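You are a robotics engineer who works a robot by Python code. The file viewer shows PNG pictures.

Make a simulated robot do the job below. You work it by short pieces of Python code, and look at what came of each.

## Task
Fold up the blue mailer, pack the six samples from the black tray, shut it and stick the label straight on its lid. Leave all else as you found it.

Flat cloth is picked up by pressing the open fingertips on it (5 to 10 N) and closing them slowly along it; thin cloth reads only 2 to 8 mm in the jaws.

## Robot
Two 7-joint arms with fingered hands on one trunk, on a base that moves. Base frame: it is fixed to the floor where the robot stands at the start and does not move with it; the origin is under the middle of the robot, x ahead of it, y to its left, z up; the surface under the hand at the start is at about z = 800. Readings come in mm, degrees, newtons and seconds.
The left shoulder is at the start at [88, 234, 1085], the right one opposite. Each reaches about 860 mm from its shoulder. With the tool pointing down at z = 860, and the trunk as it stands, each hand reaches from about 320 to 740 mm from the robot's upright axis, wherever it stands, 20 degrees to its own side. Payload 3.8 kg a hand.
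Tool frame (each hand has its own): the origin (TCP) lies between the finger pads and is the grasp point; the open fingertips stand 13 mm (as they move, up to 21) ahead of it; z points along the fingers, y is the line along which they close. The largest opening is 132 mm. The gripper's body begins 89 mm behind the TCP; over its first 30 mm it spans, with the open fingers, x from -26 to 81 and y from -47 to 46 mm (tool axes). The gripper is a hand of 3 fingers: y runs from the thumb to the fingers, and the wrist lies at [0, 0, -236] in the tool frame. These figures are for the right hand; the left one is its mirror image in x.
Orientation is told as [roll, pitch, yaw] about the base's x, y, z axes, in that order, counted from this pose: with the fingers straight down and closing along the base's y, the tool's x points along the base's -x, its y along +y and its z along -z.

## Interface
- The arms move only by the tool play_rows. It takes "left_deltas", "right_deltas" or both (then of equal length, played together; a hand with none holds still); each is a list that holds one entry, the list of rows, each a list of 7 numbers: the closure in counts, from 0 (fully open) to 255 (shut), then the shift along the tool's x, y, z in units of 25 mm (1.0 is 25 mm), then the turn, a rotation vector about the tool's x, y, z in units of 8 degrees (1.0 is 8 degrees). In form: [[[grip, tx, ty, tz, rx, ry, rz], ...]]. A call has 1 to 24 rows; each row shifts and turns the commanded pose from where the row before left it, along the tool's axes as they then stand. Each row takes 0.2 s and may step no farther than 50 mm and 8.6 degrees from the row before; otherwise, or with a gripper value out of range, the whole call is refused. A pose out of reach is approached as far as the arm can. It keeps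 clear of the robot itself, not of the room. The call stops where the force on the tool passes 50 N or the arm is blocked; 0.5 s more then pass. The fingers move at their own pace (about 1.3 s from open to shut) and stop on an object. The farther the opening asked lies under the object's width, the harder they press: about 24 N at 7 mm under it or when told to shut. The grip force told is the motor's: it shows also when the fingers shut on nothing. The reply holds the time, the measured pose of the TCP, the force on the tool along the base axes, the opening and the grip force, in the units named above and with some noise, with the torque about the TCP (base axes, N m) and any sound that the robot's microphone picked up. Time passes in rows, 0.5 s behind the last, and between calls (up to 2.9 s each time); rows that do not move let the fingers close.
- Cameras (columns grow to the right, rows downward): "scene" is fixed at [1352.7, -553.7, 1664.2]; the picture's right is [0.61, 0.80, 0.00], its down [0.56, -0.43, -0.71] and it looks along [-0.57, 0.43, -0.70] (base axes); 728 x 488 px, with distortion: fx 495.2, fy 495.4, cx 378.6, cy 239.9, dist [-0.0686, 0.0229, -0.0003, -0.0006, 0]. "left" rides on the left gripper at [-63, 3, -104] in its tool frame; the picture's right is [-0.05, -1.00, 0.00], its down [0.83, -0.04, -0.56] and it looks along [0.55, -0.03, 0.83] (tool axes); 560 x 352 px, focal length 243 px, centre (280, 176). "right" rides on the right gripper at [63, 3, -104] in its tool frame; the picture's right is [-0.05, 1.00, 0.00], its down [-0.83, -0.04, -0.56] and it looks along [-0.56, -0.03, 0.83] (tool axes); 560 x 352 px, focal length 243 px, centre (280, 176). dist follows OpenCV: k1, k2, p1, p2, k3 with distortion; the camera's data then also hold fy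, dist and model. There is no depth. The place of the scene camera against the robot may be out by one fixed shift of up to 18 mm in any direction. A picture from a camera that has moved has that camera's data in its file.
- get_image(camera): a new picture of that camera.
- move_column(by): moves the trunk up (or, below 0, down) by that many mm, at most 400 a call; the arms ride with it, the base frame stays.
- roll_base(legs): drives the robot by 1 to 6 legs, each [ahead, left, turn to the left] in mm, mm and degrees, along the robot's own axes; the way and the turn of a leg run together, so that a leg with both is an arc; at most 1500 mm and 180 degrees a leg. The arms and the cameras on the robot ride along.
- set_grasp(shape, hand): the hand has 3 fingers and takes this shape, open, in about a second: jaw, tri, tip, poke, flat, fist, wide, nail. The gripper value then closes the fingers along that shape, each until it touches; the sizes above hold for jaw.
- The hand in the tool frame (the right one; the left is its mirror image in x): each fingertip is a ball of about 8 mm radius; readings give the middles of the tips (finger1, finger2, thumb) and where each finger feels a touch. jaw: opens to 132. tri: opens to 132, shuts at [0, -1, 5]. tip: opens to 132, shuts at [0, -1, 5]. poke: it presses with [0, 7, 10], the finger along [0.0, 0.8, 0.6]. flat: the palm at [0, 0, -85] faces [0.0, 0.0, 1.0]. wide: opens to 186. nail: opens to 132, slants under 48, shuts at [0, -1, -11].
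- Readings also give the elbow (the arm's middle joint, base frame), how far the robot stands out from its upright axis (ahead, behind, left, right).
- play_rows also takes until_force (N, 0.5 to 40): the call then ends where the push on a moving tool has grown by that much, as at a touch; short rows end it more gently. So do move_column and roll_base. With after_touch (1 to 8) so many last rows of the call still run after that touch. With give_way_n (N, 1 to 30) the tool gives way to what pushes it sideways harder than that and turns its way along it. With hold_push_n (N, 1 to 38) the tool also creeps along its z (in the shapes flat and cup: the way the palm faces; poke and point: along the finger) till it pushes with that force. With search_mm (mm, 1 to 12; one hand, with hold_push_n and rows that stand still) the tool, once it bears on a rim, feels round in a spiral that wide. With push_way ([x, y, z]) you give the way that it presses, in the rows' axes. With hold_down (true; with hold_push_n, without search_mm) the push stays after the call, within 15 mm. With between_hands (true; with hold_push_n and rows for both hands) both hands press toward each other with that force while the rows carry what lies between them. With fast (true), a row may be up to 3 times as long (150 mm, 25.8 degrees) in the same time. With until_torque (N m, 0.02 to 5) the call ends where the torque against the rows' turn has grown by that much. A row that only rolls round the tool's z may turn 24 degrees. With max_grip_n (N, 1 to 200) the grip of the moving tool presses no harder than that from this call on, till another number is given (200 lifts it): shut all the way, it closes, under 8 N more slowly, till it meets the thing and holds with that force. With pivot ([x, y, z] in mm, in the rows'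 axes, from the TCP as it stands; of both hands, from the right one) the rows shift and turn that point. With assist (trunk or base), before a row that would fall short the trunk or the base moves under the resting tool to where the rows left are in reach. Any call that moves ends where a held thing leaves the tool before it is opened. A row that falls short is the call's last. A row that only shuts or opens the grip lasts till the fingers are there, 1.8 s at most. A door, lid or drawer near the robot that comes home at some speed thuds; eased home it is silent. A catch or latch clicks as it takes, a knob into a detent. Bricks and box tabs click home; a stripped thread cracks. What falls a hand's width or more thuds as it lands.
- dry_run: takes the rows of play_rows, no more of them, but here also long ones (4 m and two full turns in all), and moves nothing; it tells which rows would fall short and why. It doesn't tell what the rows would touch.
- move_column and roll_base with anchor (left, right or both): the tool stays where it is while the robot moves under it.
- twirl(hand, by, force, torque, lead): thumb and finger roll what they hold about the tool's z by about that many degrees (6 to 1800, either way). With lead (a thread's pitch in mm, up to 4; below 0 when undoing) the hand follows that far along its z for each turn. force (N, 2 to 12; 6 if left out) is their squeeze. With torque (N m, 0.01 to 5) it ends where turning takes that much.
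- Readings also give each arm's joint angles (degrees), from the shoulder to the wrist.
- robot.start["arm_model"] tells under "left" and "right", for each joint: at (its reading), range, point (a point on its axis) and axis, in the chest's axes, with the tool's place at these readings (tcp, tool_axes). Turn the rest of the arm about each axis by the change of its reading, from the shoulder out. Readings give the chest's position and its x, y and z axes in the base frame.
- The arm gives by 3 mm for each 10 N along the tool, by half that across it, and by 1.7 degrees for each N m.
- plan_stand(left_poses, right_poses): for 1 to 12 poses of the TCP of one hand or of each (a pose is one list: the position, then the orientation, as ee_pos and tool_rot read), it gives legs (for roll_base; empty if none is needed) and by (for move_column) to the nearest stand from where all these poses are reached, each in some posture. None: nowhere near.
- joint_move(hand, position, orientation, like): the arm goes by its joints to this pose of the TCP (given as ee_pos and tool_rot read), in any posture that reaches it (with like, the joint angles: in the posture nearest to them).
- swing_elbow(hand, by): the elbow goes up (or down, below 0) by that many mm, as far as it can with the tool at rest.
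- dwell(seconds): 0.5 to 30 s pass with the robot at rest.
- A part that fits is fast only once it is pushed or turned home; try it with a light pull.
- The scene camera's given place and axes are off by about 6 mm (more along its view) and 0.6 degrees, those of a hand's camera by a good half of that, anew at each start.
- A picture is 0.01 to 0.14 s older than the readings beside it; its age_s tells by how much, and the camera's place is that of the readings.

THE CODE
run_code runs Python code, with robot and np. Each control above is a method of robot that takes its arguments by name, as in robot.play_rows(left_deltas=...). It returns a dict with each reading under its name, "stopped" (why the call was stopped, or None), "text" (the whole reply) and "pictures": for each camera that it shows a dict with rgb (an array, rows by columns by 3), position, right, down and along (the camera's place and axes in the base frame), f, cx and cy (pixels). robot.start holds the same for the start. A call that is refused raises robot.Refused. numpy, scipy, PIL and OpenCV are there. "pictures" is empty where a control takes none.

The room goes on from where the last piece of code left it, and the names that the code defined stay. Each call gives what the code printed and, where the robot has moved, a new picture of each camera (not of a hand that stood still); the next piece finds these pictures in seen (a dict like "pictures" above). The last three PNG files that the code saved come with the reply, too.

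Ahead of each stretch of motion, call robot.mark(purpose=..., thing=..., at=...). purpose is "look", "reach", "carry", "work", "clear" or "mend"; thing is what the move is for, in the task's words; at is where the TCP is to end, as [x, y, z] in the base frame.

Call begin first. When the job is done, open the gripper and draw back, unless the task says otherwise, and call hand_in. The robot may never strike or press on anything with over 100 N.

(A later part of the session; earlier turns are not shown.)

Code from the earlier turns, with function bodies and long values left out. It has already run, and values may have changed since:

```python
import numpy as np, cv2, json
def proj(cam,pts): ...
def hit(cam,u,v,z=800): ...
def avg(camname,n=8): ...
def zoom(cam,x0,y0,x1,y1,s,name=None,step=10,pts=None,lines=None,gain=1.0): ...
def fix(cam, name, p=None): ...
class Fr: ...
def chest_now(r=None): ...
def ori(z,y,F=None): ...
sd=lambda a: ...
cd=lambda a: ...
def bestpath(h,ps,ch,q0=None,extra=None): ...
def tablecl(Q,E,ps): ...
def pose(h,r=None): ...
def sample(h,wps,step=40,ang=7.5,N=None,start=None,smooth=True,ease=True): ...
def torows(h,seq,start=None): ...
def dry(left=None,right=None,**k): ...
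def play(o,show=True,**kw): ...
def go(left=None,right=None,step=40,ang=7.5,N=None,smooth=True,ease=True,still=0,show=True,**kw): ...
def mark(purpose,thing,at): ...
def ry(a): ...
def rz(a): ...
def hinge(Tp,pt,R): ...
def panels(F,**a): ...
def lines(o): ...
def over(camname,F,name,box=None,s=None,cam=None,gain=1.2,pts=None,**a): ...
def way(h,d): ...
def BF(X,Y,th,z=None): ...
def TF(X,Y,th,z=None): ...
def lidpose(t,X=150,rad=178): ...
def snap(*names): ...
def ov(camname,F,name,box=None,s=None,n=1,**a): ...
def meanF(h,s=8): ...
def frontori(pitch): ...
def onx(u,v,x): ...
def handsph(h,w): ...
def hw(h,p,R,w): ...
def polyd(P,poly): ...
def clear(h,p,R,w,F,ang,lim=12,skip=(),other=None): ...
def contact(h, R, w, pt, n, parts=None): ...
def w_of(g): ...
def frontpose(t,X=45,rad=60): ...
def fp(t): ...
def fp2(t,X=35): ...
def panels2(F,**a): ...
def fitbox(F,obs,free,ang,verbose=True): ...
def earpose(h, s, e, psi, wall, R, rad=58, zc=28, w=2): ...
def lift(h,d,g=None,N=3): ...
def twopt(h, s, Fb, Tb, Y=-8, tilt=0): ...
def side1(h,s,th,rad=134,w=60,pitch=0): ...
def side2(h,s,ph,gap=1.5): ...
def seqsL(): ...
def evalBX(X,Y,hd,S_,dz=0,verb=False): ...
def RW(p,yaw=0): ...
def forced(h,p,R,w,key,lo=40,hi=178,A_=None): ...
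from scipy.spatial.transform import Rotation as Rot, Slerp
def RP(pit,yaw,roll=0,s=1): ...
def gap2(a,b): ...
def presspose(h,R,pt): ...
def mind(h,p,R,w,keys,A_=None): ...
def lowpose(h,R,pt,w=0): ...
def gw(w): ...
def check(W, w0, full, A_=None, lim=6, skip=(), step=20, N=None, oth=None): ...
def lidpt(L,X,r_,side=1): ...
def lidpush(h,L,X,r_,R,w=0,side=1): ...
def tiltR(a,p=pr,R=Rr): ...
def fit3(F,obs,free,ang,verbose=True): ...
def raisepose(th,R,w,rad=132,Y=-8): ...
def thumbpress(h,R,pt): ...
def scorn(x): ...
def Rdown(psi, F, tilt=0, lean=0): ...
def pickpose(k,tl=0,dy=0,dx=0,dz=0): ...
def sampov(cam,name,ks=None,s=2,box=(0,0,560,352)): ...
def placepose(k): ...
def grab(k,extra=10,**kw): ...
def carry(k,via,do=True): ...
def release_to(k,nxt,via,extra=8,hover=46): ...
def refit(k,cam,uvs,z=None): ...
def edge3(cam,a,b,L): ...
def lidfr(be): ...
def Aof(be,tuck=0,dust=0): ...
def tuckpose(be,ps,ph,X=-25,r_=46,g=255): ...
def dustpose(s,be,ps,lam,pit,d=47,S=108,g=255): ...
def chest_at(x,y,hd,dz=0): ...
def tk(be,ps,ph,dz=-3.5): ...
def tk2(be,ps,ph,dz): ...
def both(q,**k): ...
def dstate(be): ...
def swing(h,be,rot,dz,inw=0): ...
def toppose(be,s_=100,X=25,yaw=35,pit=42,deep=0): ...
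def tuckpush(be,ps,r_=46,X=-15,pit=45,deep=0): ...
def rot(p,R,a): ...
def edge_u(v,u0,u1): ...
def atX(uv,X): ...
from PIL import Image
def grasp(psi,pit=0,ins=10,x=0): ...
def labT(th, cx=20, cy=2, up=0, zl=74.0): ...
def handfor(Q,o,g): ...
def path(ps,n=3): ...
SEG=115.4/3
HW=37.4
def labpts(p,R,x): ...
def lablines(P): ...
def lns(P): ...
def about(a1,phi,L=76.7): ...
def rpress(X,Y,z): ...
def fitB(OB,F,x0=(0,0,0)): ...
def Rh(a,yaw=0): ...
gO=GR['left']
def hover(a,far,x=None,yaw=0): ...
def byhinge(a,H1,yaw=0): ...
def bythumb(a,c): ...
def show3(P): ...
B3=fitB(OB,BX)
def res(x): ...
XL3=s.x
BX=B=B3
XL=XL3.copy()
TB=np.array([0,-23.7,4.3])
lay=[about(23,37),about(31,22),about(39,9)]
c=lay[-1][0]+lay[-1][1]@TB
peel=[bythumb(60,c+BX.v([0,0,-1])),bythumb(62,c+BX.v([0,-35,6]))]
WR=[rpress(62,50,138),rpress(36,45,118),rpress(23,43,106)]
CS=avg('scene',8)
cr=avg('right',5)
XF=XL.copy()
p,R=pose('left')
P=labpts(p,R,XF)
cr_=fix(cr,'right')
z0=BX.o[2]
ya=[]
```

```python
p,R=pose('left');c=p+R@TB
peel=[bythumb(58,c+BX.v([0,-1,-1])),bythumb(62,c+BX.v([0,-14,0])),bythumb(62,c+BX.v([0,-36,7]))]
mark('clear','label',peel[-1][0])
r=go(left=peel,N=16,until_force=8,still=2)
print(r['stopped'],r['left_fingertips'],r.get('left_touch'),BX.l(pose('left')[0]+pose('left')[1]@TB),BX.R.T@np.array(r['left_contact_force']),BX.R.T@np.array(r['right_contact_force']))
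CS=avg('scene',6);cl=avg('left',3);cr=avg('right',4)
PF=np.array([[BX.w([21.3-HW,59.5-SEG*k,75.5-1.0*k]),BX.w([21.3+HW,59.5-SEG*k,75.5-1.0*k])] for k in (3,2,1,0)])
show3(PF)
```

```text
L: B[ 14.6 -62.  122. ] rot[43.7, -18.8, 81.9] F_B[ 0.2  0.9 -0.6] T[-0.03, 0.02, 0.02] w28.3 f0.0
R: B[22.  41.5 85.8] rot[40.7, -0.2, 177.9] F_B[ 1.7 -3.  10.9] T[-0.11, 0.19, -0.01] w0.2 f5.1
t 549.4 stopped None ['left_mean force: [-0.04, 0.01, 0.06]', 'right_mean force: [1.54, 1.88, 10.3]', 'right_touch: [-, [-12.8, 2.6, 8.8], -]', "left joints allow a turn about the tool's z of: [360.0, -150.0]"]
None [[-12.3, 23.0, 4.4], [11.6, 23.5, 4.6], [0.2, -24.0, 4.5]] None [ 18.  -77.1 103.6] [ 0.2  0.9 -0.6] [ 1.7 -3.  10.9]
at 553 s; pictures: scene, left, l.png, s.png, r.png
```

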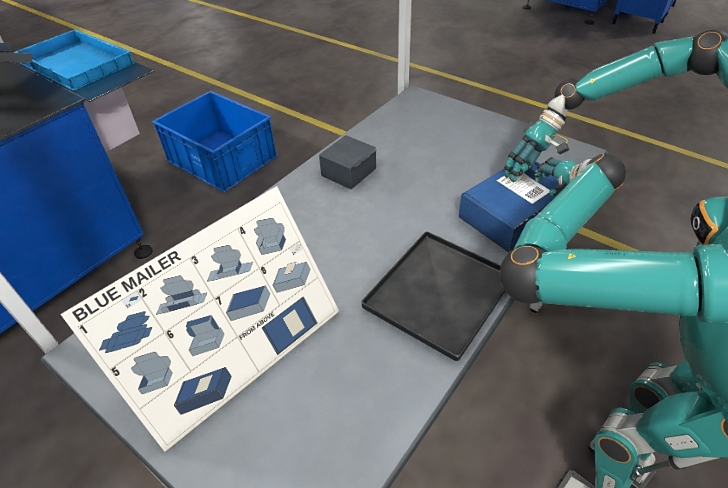

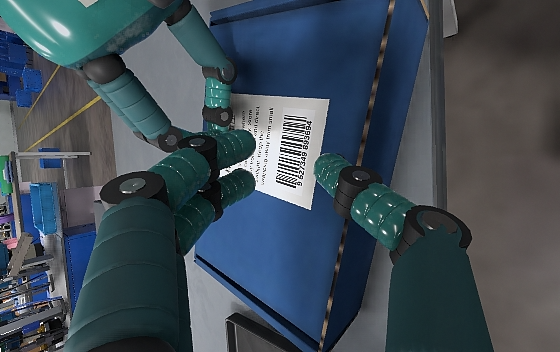

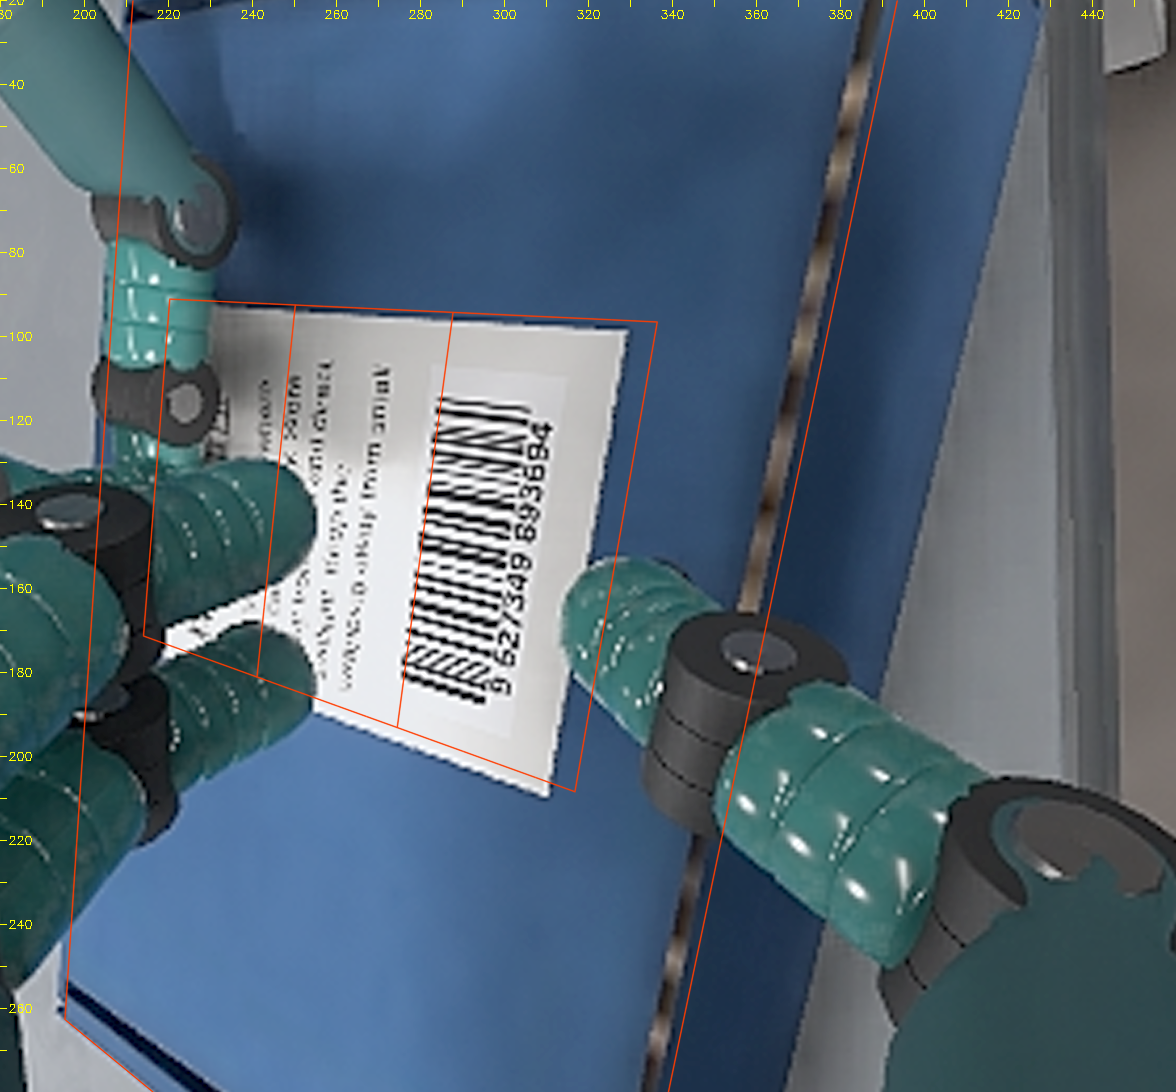

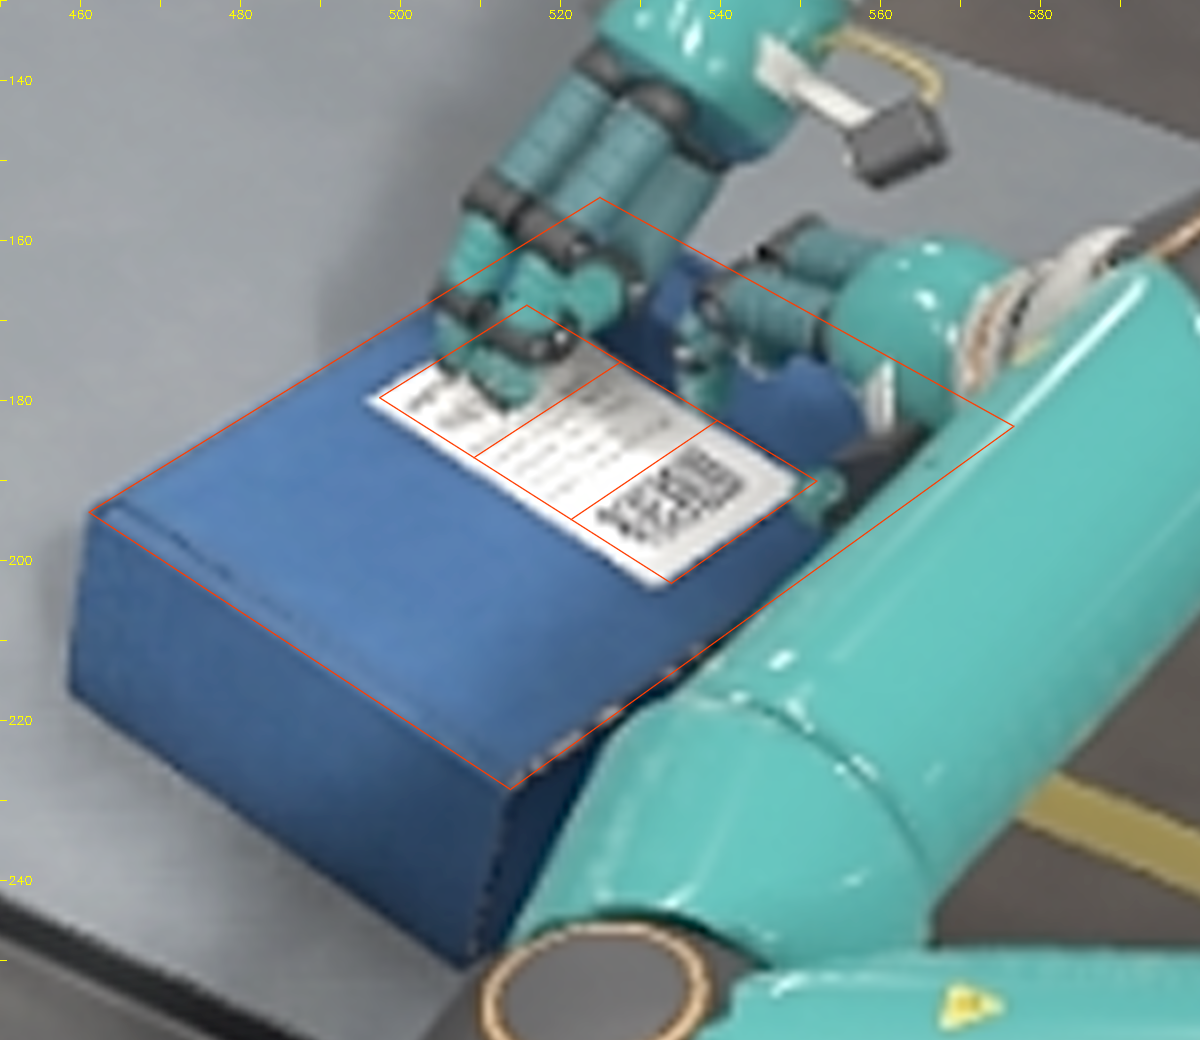

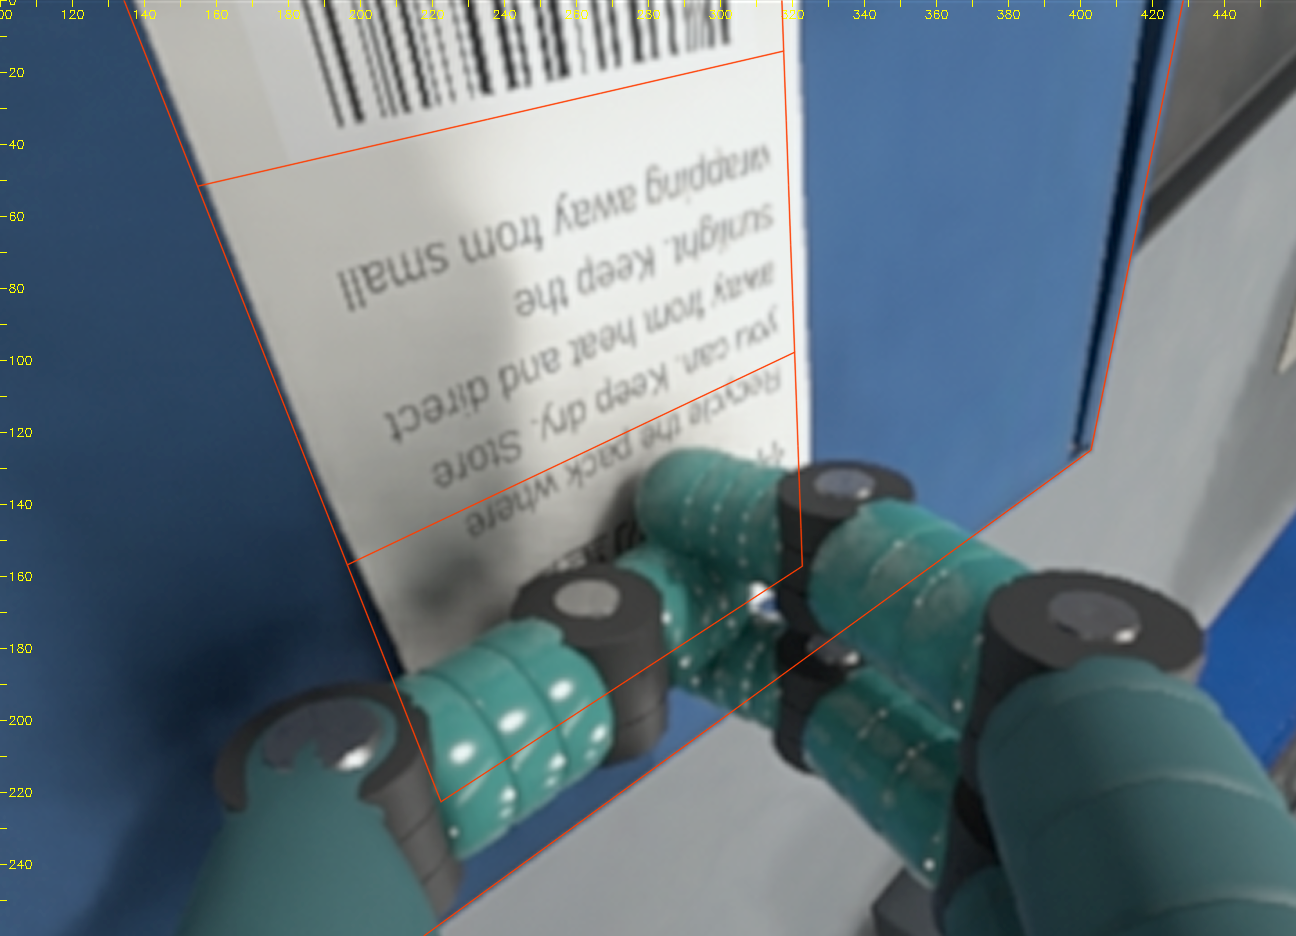

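```python
pl,Rl=pose('left')
Rl4=ori([sd(22)*cd(22),cd(22)*cd(22),-sd(22)],[0,0,1],BX);sl=Slerp([0,1],Rot.from_matrix([Rl,Rl4]))
WL=[(pl+BX.v([-30,-12,32]),sl(0.15).as_matrix(),gO),(BX.w([-120,-70,195]),sl(0.6).as_matrix(),110),(BX.w([-235,-55,215]),Rl4,0)]
print(bestpath('left',[(pl,Rl)]+[w[:2] for w in WL],chest_now(),extra=tablecl))
def rseq(pts): return [rpress(*p) for p in pts]
S1=rseq([(21,40,84),(21,39,92),(21,33,98),(21,24,100),(21,14,99),(21,6,96),(21,3,91),(21,3,86),(21,3,82),(21,3,79),(21,3,76.5)]+[(21,3,76.5)]*5)
SL=sample('left',WL,N=14);SL+=SL[-1:]*2
w=30
for (q,Q,g_),(q2,Q2,_) in zip(SL,S1):
    w=min(w+20,132*(1-g_/255));print(BX.l(q).round(),round(w),clear('left',q,Q,w,BX,Aof(-1,90,90),20),gap2(('left',q,Q,w),('right',q2,Q2,0)))
oL=torows('left',SL);oR=torows('right',S1,start=rpress(21,40,78.5)[:2])
print(max(np.linalg.norm(x[1:4])*25 for x in oL),max(np.linalg.norm(x[4:])*8 for x in oL))
print(robot.dry_run(left_deltas=[oL],right_deltas=[oR])['text'])
```

```text
(np.float64(7.900743841882443), [array([ 47.,  15., -30., 119.,  18., -90.,  49.]), array([ 44.,  13., -24., 126.,  16., -95.,  41.]), array([ 34.,   5.,   0., 136.,  18., -96.,   6.]), array([ 29.,  16.,  18., 133.,  39., -83., -10.])], [array([1154.5,   48. ,  901.5]), array([1168.1,   51. ,  891.3]), array([1216.1,   80.8,  861.1]), array([1247.3,    7.1,  862.6])])
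[  9. -65. 130.] 30 [] (np.float64(43.5715830317186), 'f10', 'cam')
[ -5. -71. 145.] 30 [] (np.float64(55.917363905125455), 'f10', 'cam')
[-21. -75. 157.] 33 [] (np.float64(65.27190919264768), 'f1nail', 'f14')
[-39. -76. 167.] 41 [] (np.float64(65.42395151145347), 'f1nail', 'f14')
[-59. -75. 176.] 50 [] (np.float64(72.85392480521077), 'f1nail', 'f14')
[-79. -74. 183.] 58 [] (np.float64(88.99619856281203), 'f1nail', 'f14')
[-101.  -72.  190.] 67 [] (np.float64(111.31055098605864), 'f1nail', 'f14')
[-121.  -70.  195.] 76 [] (np.float64(134.91352146993773), 'f1nail', 'f14')
[-142.  -68.  200.] 86 [] (np.float64(158.2611553644415), 'f1nail', 'f14')
[-162.  -66.  205.] 96 [] (np.float64(177.93104208733936), 'thnail', 'f14')
[-183.  -63.  209.] 107 [] (np.float64(198.10005529586024), 'thnail', 'f14')
[-204.  -60.  212.] 117 [] (np.float64(218.71832841592496), 'thnail', 'f14')
[-225.  -57.  214.] 127 [] (np.float64(239.9330089136444), 'thnail', 'f14')
[-235.  -55.  215.] 132 [] (np.float64(249.40119436040408), 'thnail', 'f12')
[-235.  -55.  215.] 132 [] (np.float64(249.40119436040408), 'thnail', 'f12')
[-235.  -55.  215.] 132 [] (np.float64(249.40119436040408), 'thnail', 'f12')
22.159339097441777 2.661880476578612
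every row is in reach
left fingertips at the last pose, as now bent (base frame): [[857.0, 81.0, 1035.0], [849.0, 59.0, 1035.0], [870.0, 64.0, 992.0]]
right fingertips at the last pose, as now bent (base frame): [[805.0, 313.0, 876.0], [781.0, 314.0, 876.0], [793.0, 316.0, 878.0]]
at 555 s; pictures: scene
```

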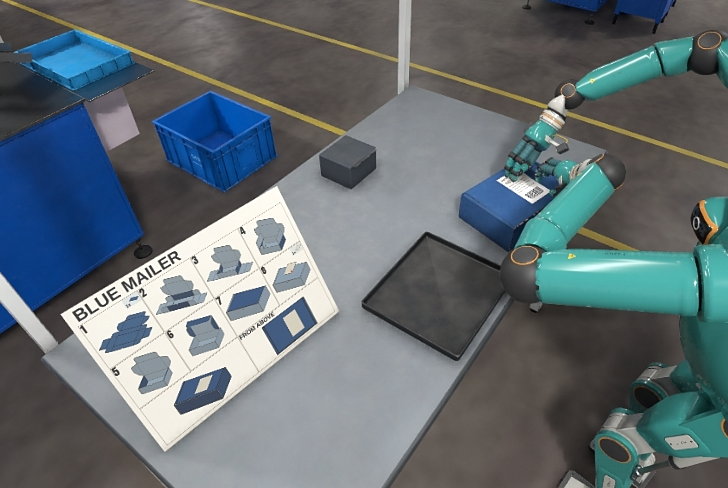

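```python
WL=[(pl+BX.v([-30,-12,32]),sl(0.15).as_matrix(),gO),(BX.w([-125,-62,190]),sl(0.6).as_matrix(),110),(BX.w([-280,-30,205]),Rl4,0)]
SL=sample('left',WL,N=14);SL+=SL[-1:]*2
oL=torows('left',SL)
mark('work','label',S1[-1][0])
r=play({'left':oL,'right':oR})
print('middle',BX.R.T@np.array(r.get('right_mean force',r['right_contact_force'])),r.get('right_touch'),r['right_fingertips'])
fz=r.get('right_mean force',r['right_contact_force'])[2]
if r['stopped'] is None and 6<fz<22:
    S2=rseq([(21,3,82),(21,2,90),(21,-4,96),(21,-14,98),(21,-24,97),(21,-32,94),(21,-35,89),(21,-35,84.5),(21,-35,81),(21,-35,78),(21,-35,75.5)]+[(21,-35,75.5)]*5)
    mark('work','label',S2[-1][0])
    r=play({'right':torows('right',S2,start=S1[-1][:2])})
    print('front',BX.R.T@np.array(r.get('right_mean force',r['right_contact_force'])),r.get('right_touch'),r['right_fingertips'])
```

```text
L: B[-279.9  -29.8  205.3] rot[67.8, -0.1, 71.0] F_B[-0.3  1.   0.4] T[0.03, 0.01, 0.0] w131.5 f0.0
R: B[22.3  2.6 84.2] rot[40.6, -0.3, 177.6] F_B[ 3.5 -3.4 15.6] T[-0.1, 0.17, -0.01] w0.2 f5.0
t 559.0 stopped None ['left_mean force: [-0.16, -0.19, 0.28]', 'right_mean force: [3.66, 3.68, 15.54]', 'right_touch: [-, [-11.5, 3.2, 10.0], -]', "left joints allow a turn about the tool's z of: [310.0, -300.0]", "right joints allow a turn about the tool's z of: [100.0, -310.0]"]
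middle [ 3.5 -3.8 15.5] [None, [-11.5, 3.2, 10.0], None] [[12.3, 3.3, 5.7], [-12.2, 4.2, 4.8], [-0.8, 2.4, 1.6]]
L: B[-279.6  -29.9  205.1] rot[67.8, -0.1, 71.0] F_B[-0.6 -1.4  0.5] T[-0.03, 0.0, 0.0] w131.5 f0.1
R: B[ 22.1 -35.   83.3] rot[40.7, -0.4, 177.8] F_B[ 4.  -4.3 15.1] T[-0.12, 0.23, -0.05] w0.2 f5.1
t 562.4 stopped None ['left_mean force: [0.13, -0.15, 0.11]', 'right_mean force: [3.78, 4.79, 15.97]', 'right_touch: [-, [-12.1, 1.9, 10.1], -]', "right joints allow a turn about the tool's z of: [110.0, -310.0]"]
front [ 4.6 -4.  16. ] [None, [-12.1, 1.9, 10.1], None] [[12.3, 3.3, 5.7], [-12.5, 2.6, 5.1], [0.3, 1.1, 2.1]]
at 562 s; pictures: scene, right, left
```

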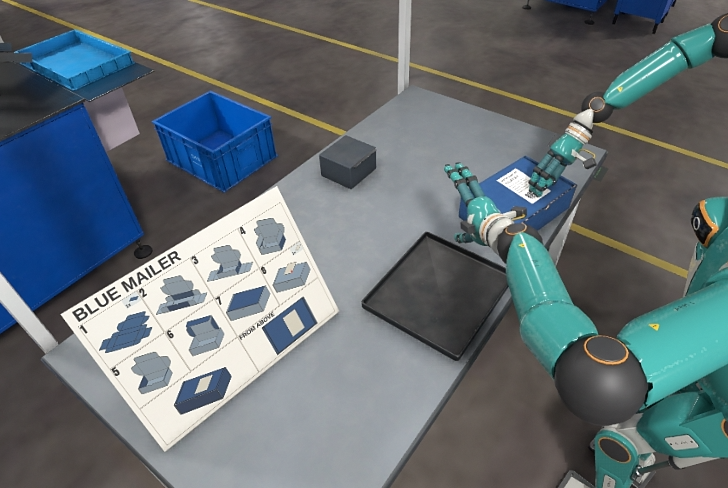

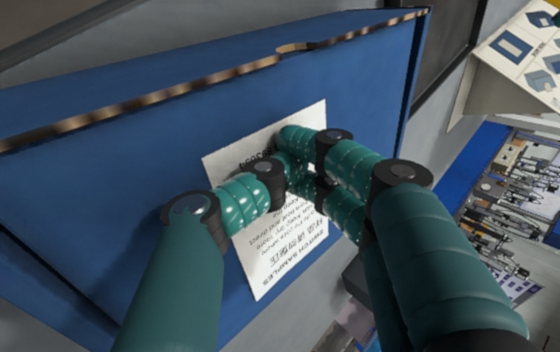

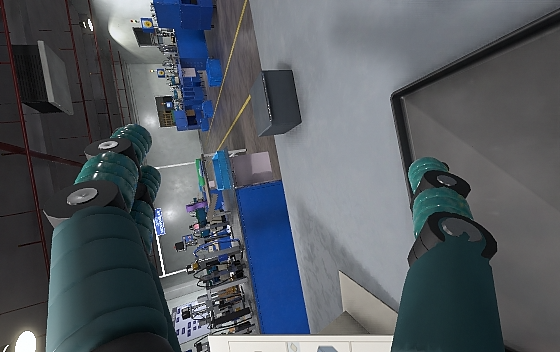

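```python
p,R=pose('right')
W=[(p+[0,0,24],R,255),(BX.w([55,-35,160]),R,200),(BX.w([190,-40,245]),R,0)]
print(bestpath('right',[(p,R)]+[w[:2] for w in W],chest_now(),extra=tablecl)[:2])
S=sample('right',W,step=26);w=0
for q,Q,g_ in S:
    w=min(w+20,132*(1-g_/255));print(BX.l(q).round(),round(w),clear('right',q+[0,0,-8],Q,w,BX,Aof(-1,90,90),15))
d=robot.dry_run(right_deltas=[torows('right',S)]);print(d['text'])
if 'every row is in reach' in d['text']:
    mark('clear','blue mailer',W[-1][0])
    r=go(right=W,step=26,still=2)
```

```text
(np.float64(24.782544181674066), [array([ 60.,  39., -36.,  91.,  81., -71., -36.]), array([ 62.,  41., -36.,  93.,  83., -72., -34.]), array([ 64.,  45., -30.,  96.,  87., -79., -33.]), array([ 62.,  61., -18.,  94., 103., -89., -41.])])
[ 22. -35.  95.] 0 ['lid:th0:-4']
[ 24. -35. 118.] 5 []
[ 37. -35. 141.] 17 []
[ 55. -35. 160.] 28 []
[ 71. -35. 176.] 44 []
[ 89. -36. 192.] 60 []
[109. -36. 207.] 76 []
[130. -37. 220.] 93 []
[153. -38. 232.] 109 []
[178. -39. 241.] 125 []
[190. -40. 245.] 132 []
every row is in reach
right fingertips at the last pose, as now bent (base frame): [[838.0, 481.0, 1039.0], [814.0, 482.0, 1038.0], [826.0, 485.0, 1040.0]]
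L: B[-281.   -27.4  204.6] rot[67.8, -0.1, 71.0] F_B[-1.  -0.4  0.2] T[-0.02, 0.0, 0.0] w131.5 f0.0
R: B[188.7 -37.  239.5] rot[40.2, 0.4, 177.8] F_B[-0.7  0.  -0.2] T[0.01, -0.01, 0.02] w131.8 f0.0
t 568.2 stopped None ['left_mean force: [-0.21, -0.04, 0.16]', 'right_mean force: [0.1, 0.1, -0.23]', "right joints allow a turn about the tool's z of: [80.0, -300.0]"]
at 568 s; pictures: scene, right
```

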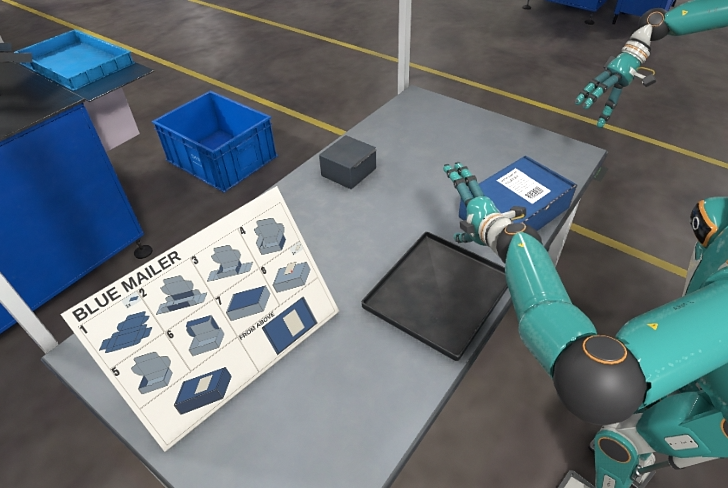

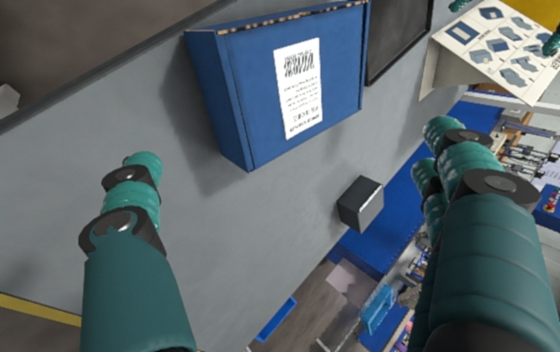

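```python
CS=avg('scene',10);cr=avg('right',10);cs_,cr_=fix(CS,'scene'),fix(cr,'right')
zoom(cr_,170,0,400,185,5.5,'r.png',gain=1.3)
# top-down rectification of the lid from the right camera and the scene camera
def topdown(c,z=74):
    X,Y=np.meshgrid(np.arange(-150,150,0.4),np.arange(105,-105,-0.4));P=BX.w(np.stack([X.ravel(),Y.ravel(),z+0.012*Y.ravel()],1));uv=proj(c,P).astype(np.float32)
    o=cv2.remap(c['rgb'],uv[:,0].reshape(X.shape),uv[:,1].reshape(X.shape),cv2.INTER_CUBIC);return o
T1,T2=topdown(cr_),topdown(cs_)
for T_ in (T1,T2):
    m=(T_.min(2)>150).astype(np.uint8);m[:60]=0;m[-60:]=0;m[:,:280]=0;m[:,600:]=0
    m=cv2.morphologyEx(m,cv2.MORPH_CLOSE,np.ones((25,25),np.uint8));cn=max(cv2.findContours(m,cv2.RETR_EXTERNAL,cv2.CHAIN_APPROX_NONE)[0],key=len)
    (cx,cy),(w,h),a=cv2.minAreaRect(cn);print('label centre',round(cx*0.4-150,1),round(105-cy*0.4,1),'size',round(w*0.4),round(h*0.4),'angle',round((a+45)%90-45,1))
Image.fromarray(np.vstack([T1,T2])).save('t.png')
s0=robot.start['pictures']['scene']['rgb']
Image.fromarray(np.vstack([zoom(s0,40,70,640,440,1.7,None,step=0),zoom(CS['rgb'],40,70,640,440,1.7,None,step=0)])).save('s.png')
```

```text
label centre 19.7 3.2 size 117 78 angle -0.7
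label centre 18.6 4.0 size 80 120 angle 1.5
at 568 s; pictures: r.png, t.png, s.png
```

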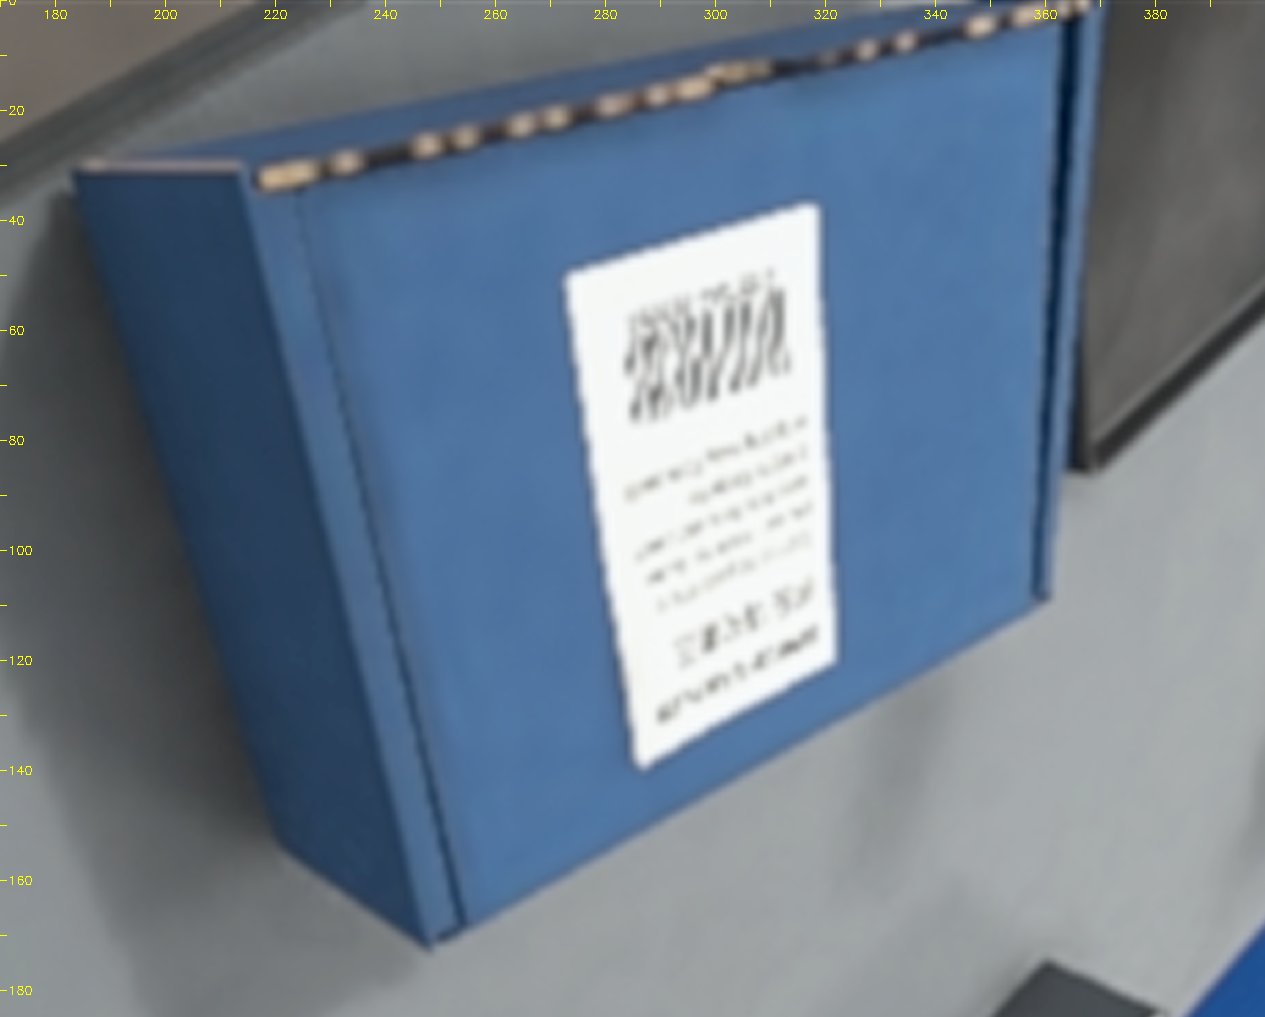

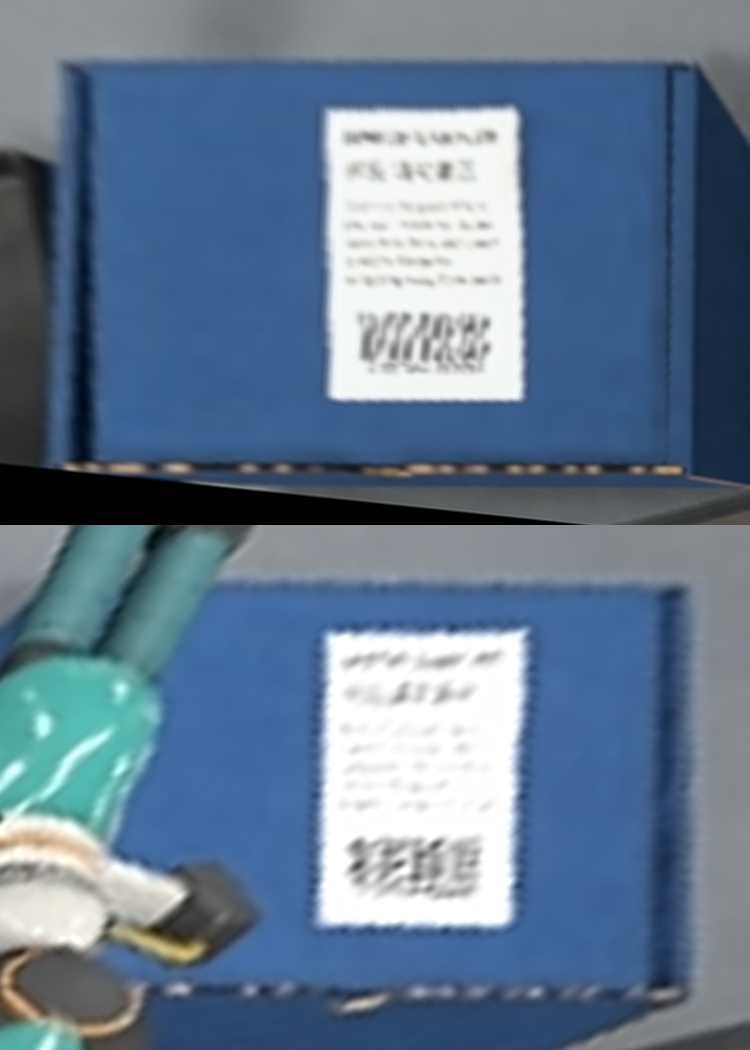

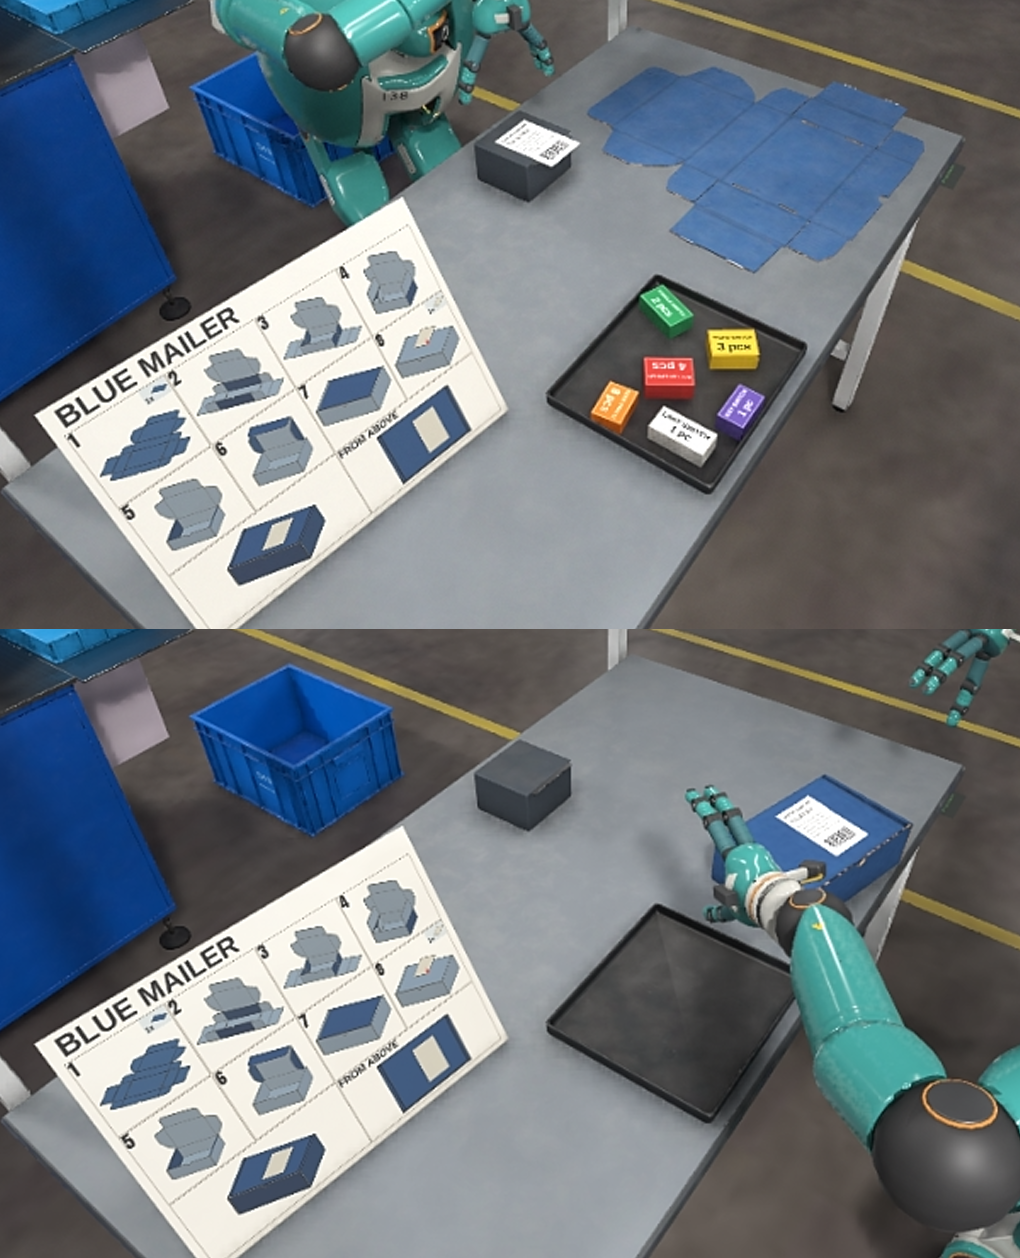

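Request:
hand_in()

```text
Handed in.
```

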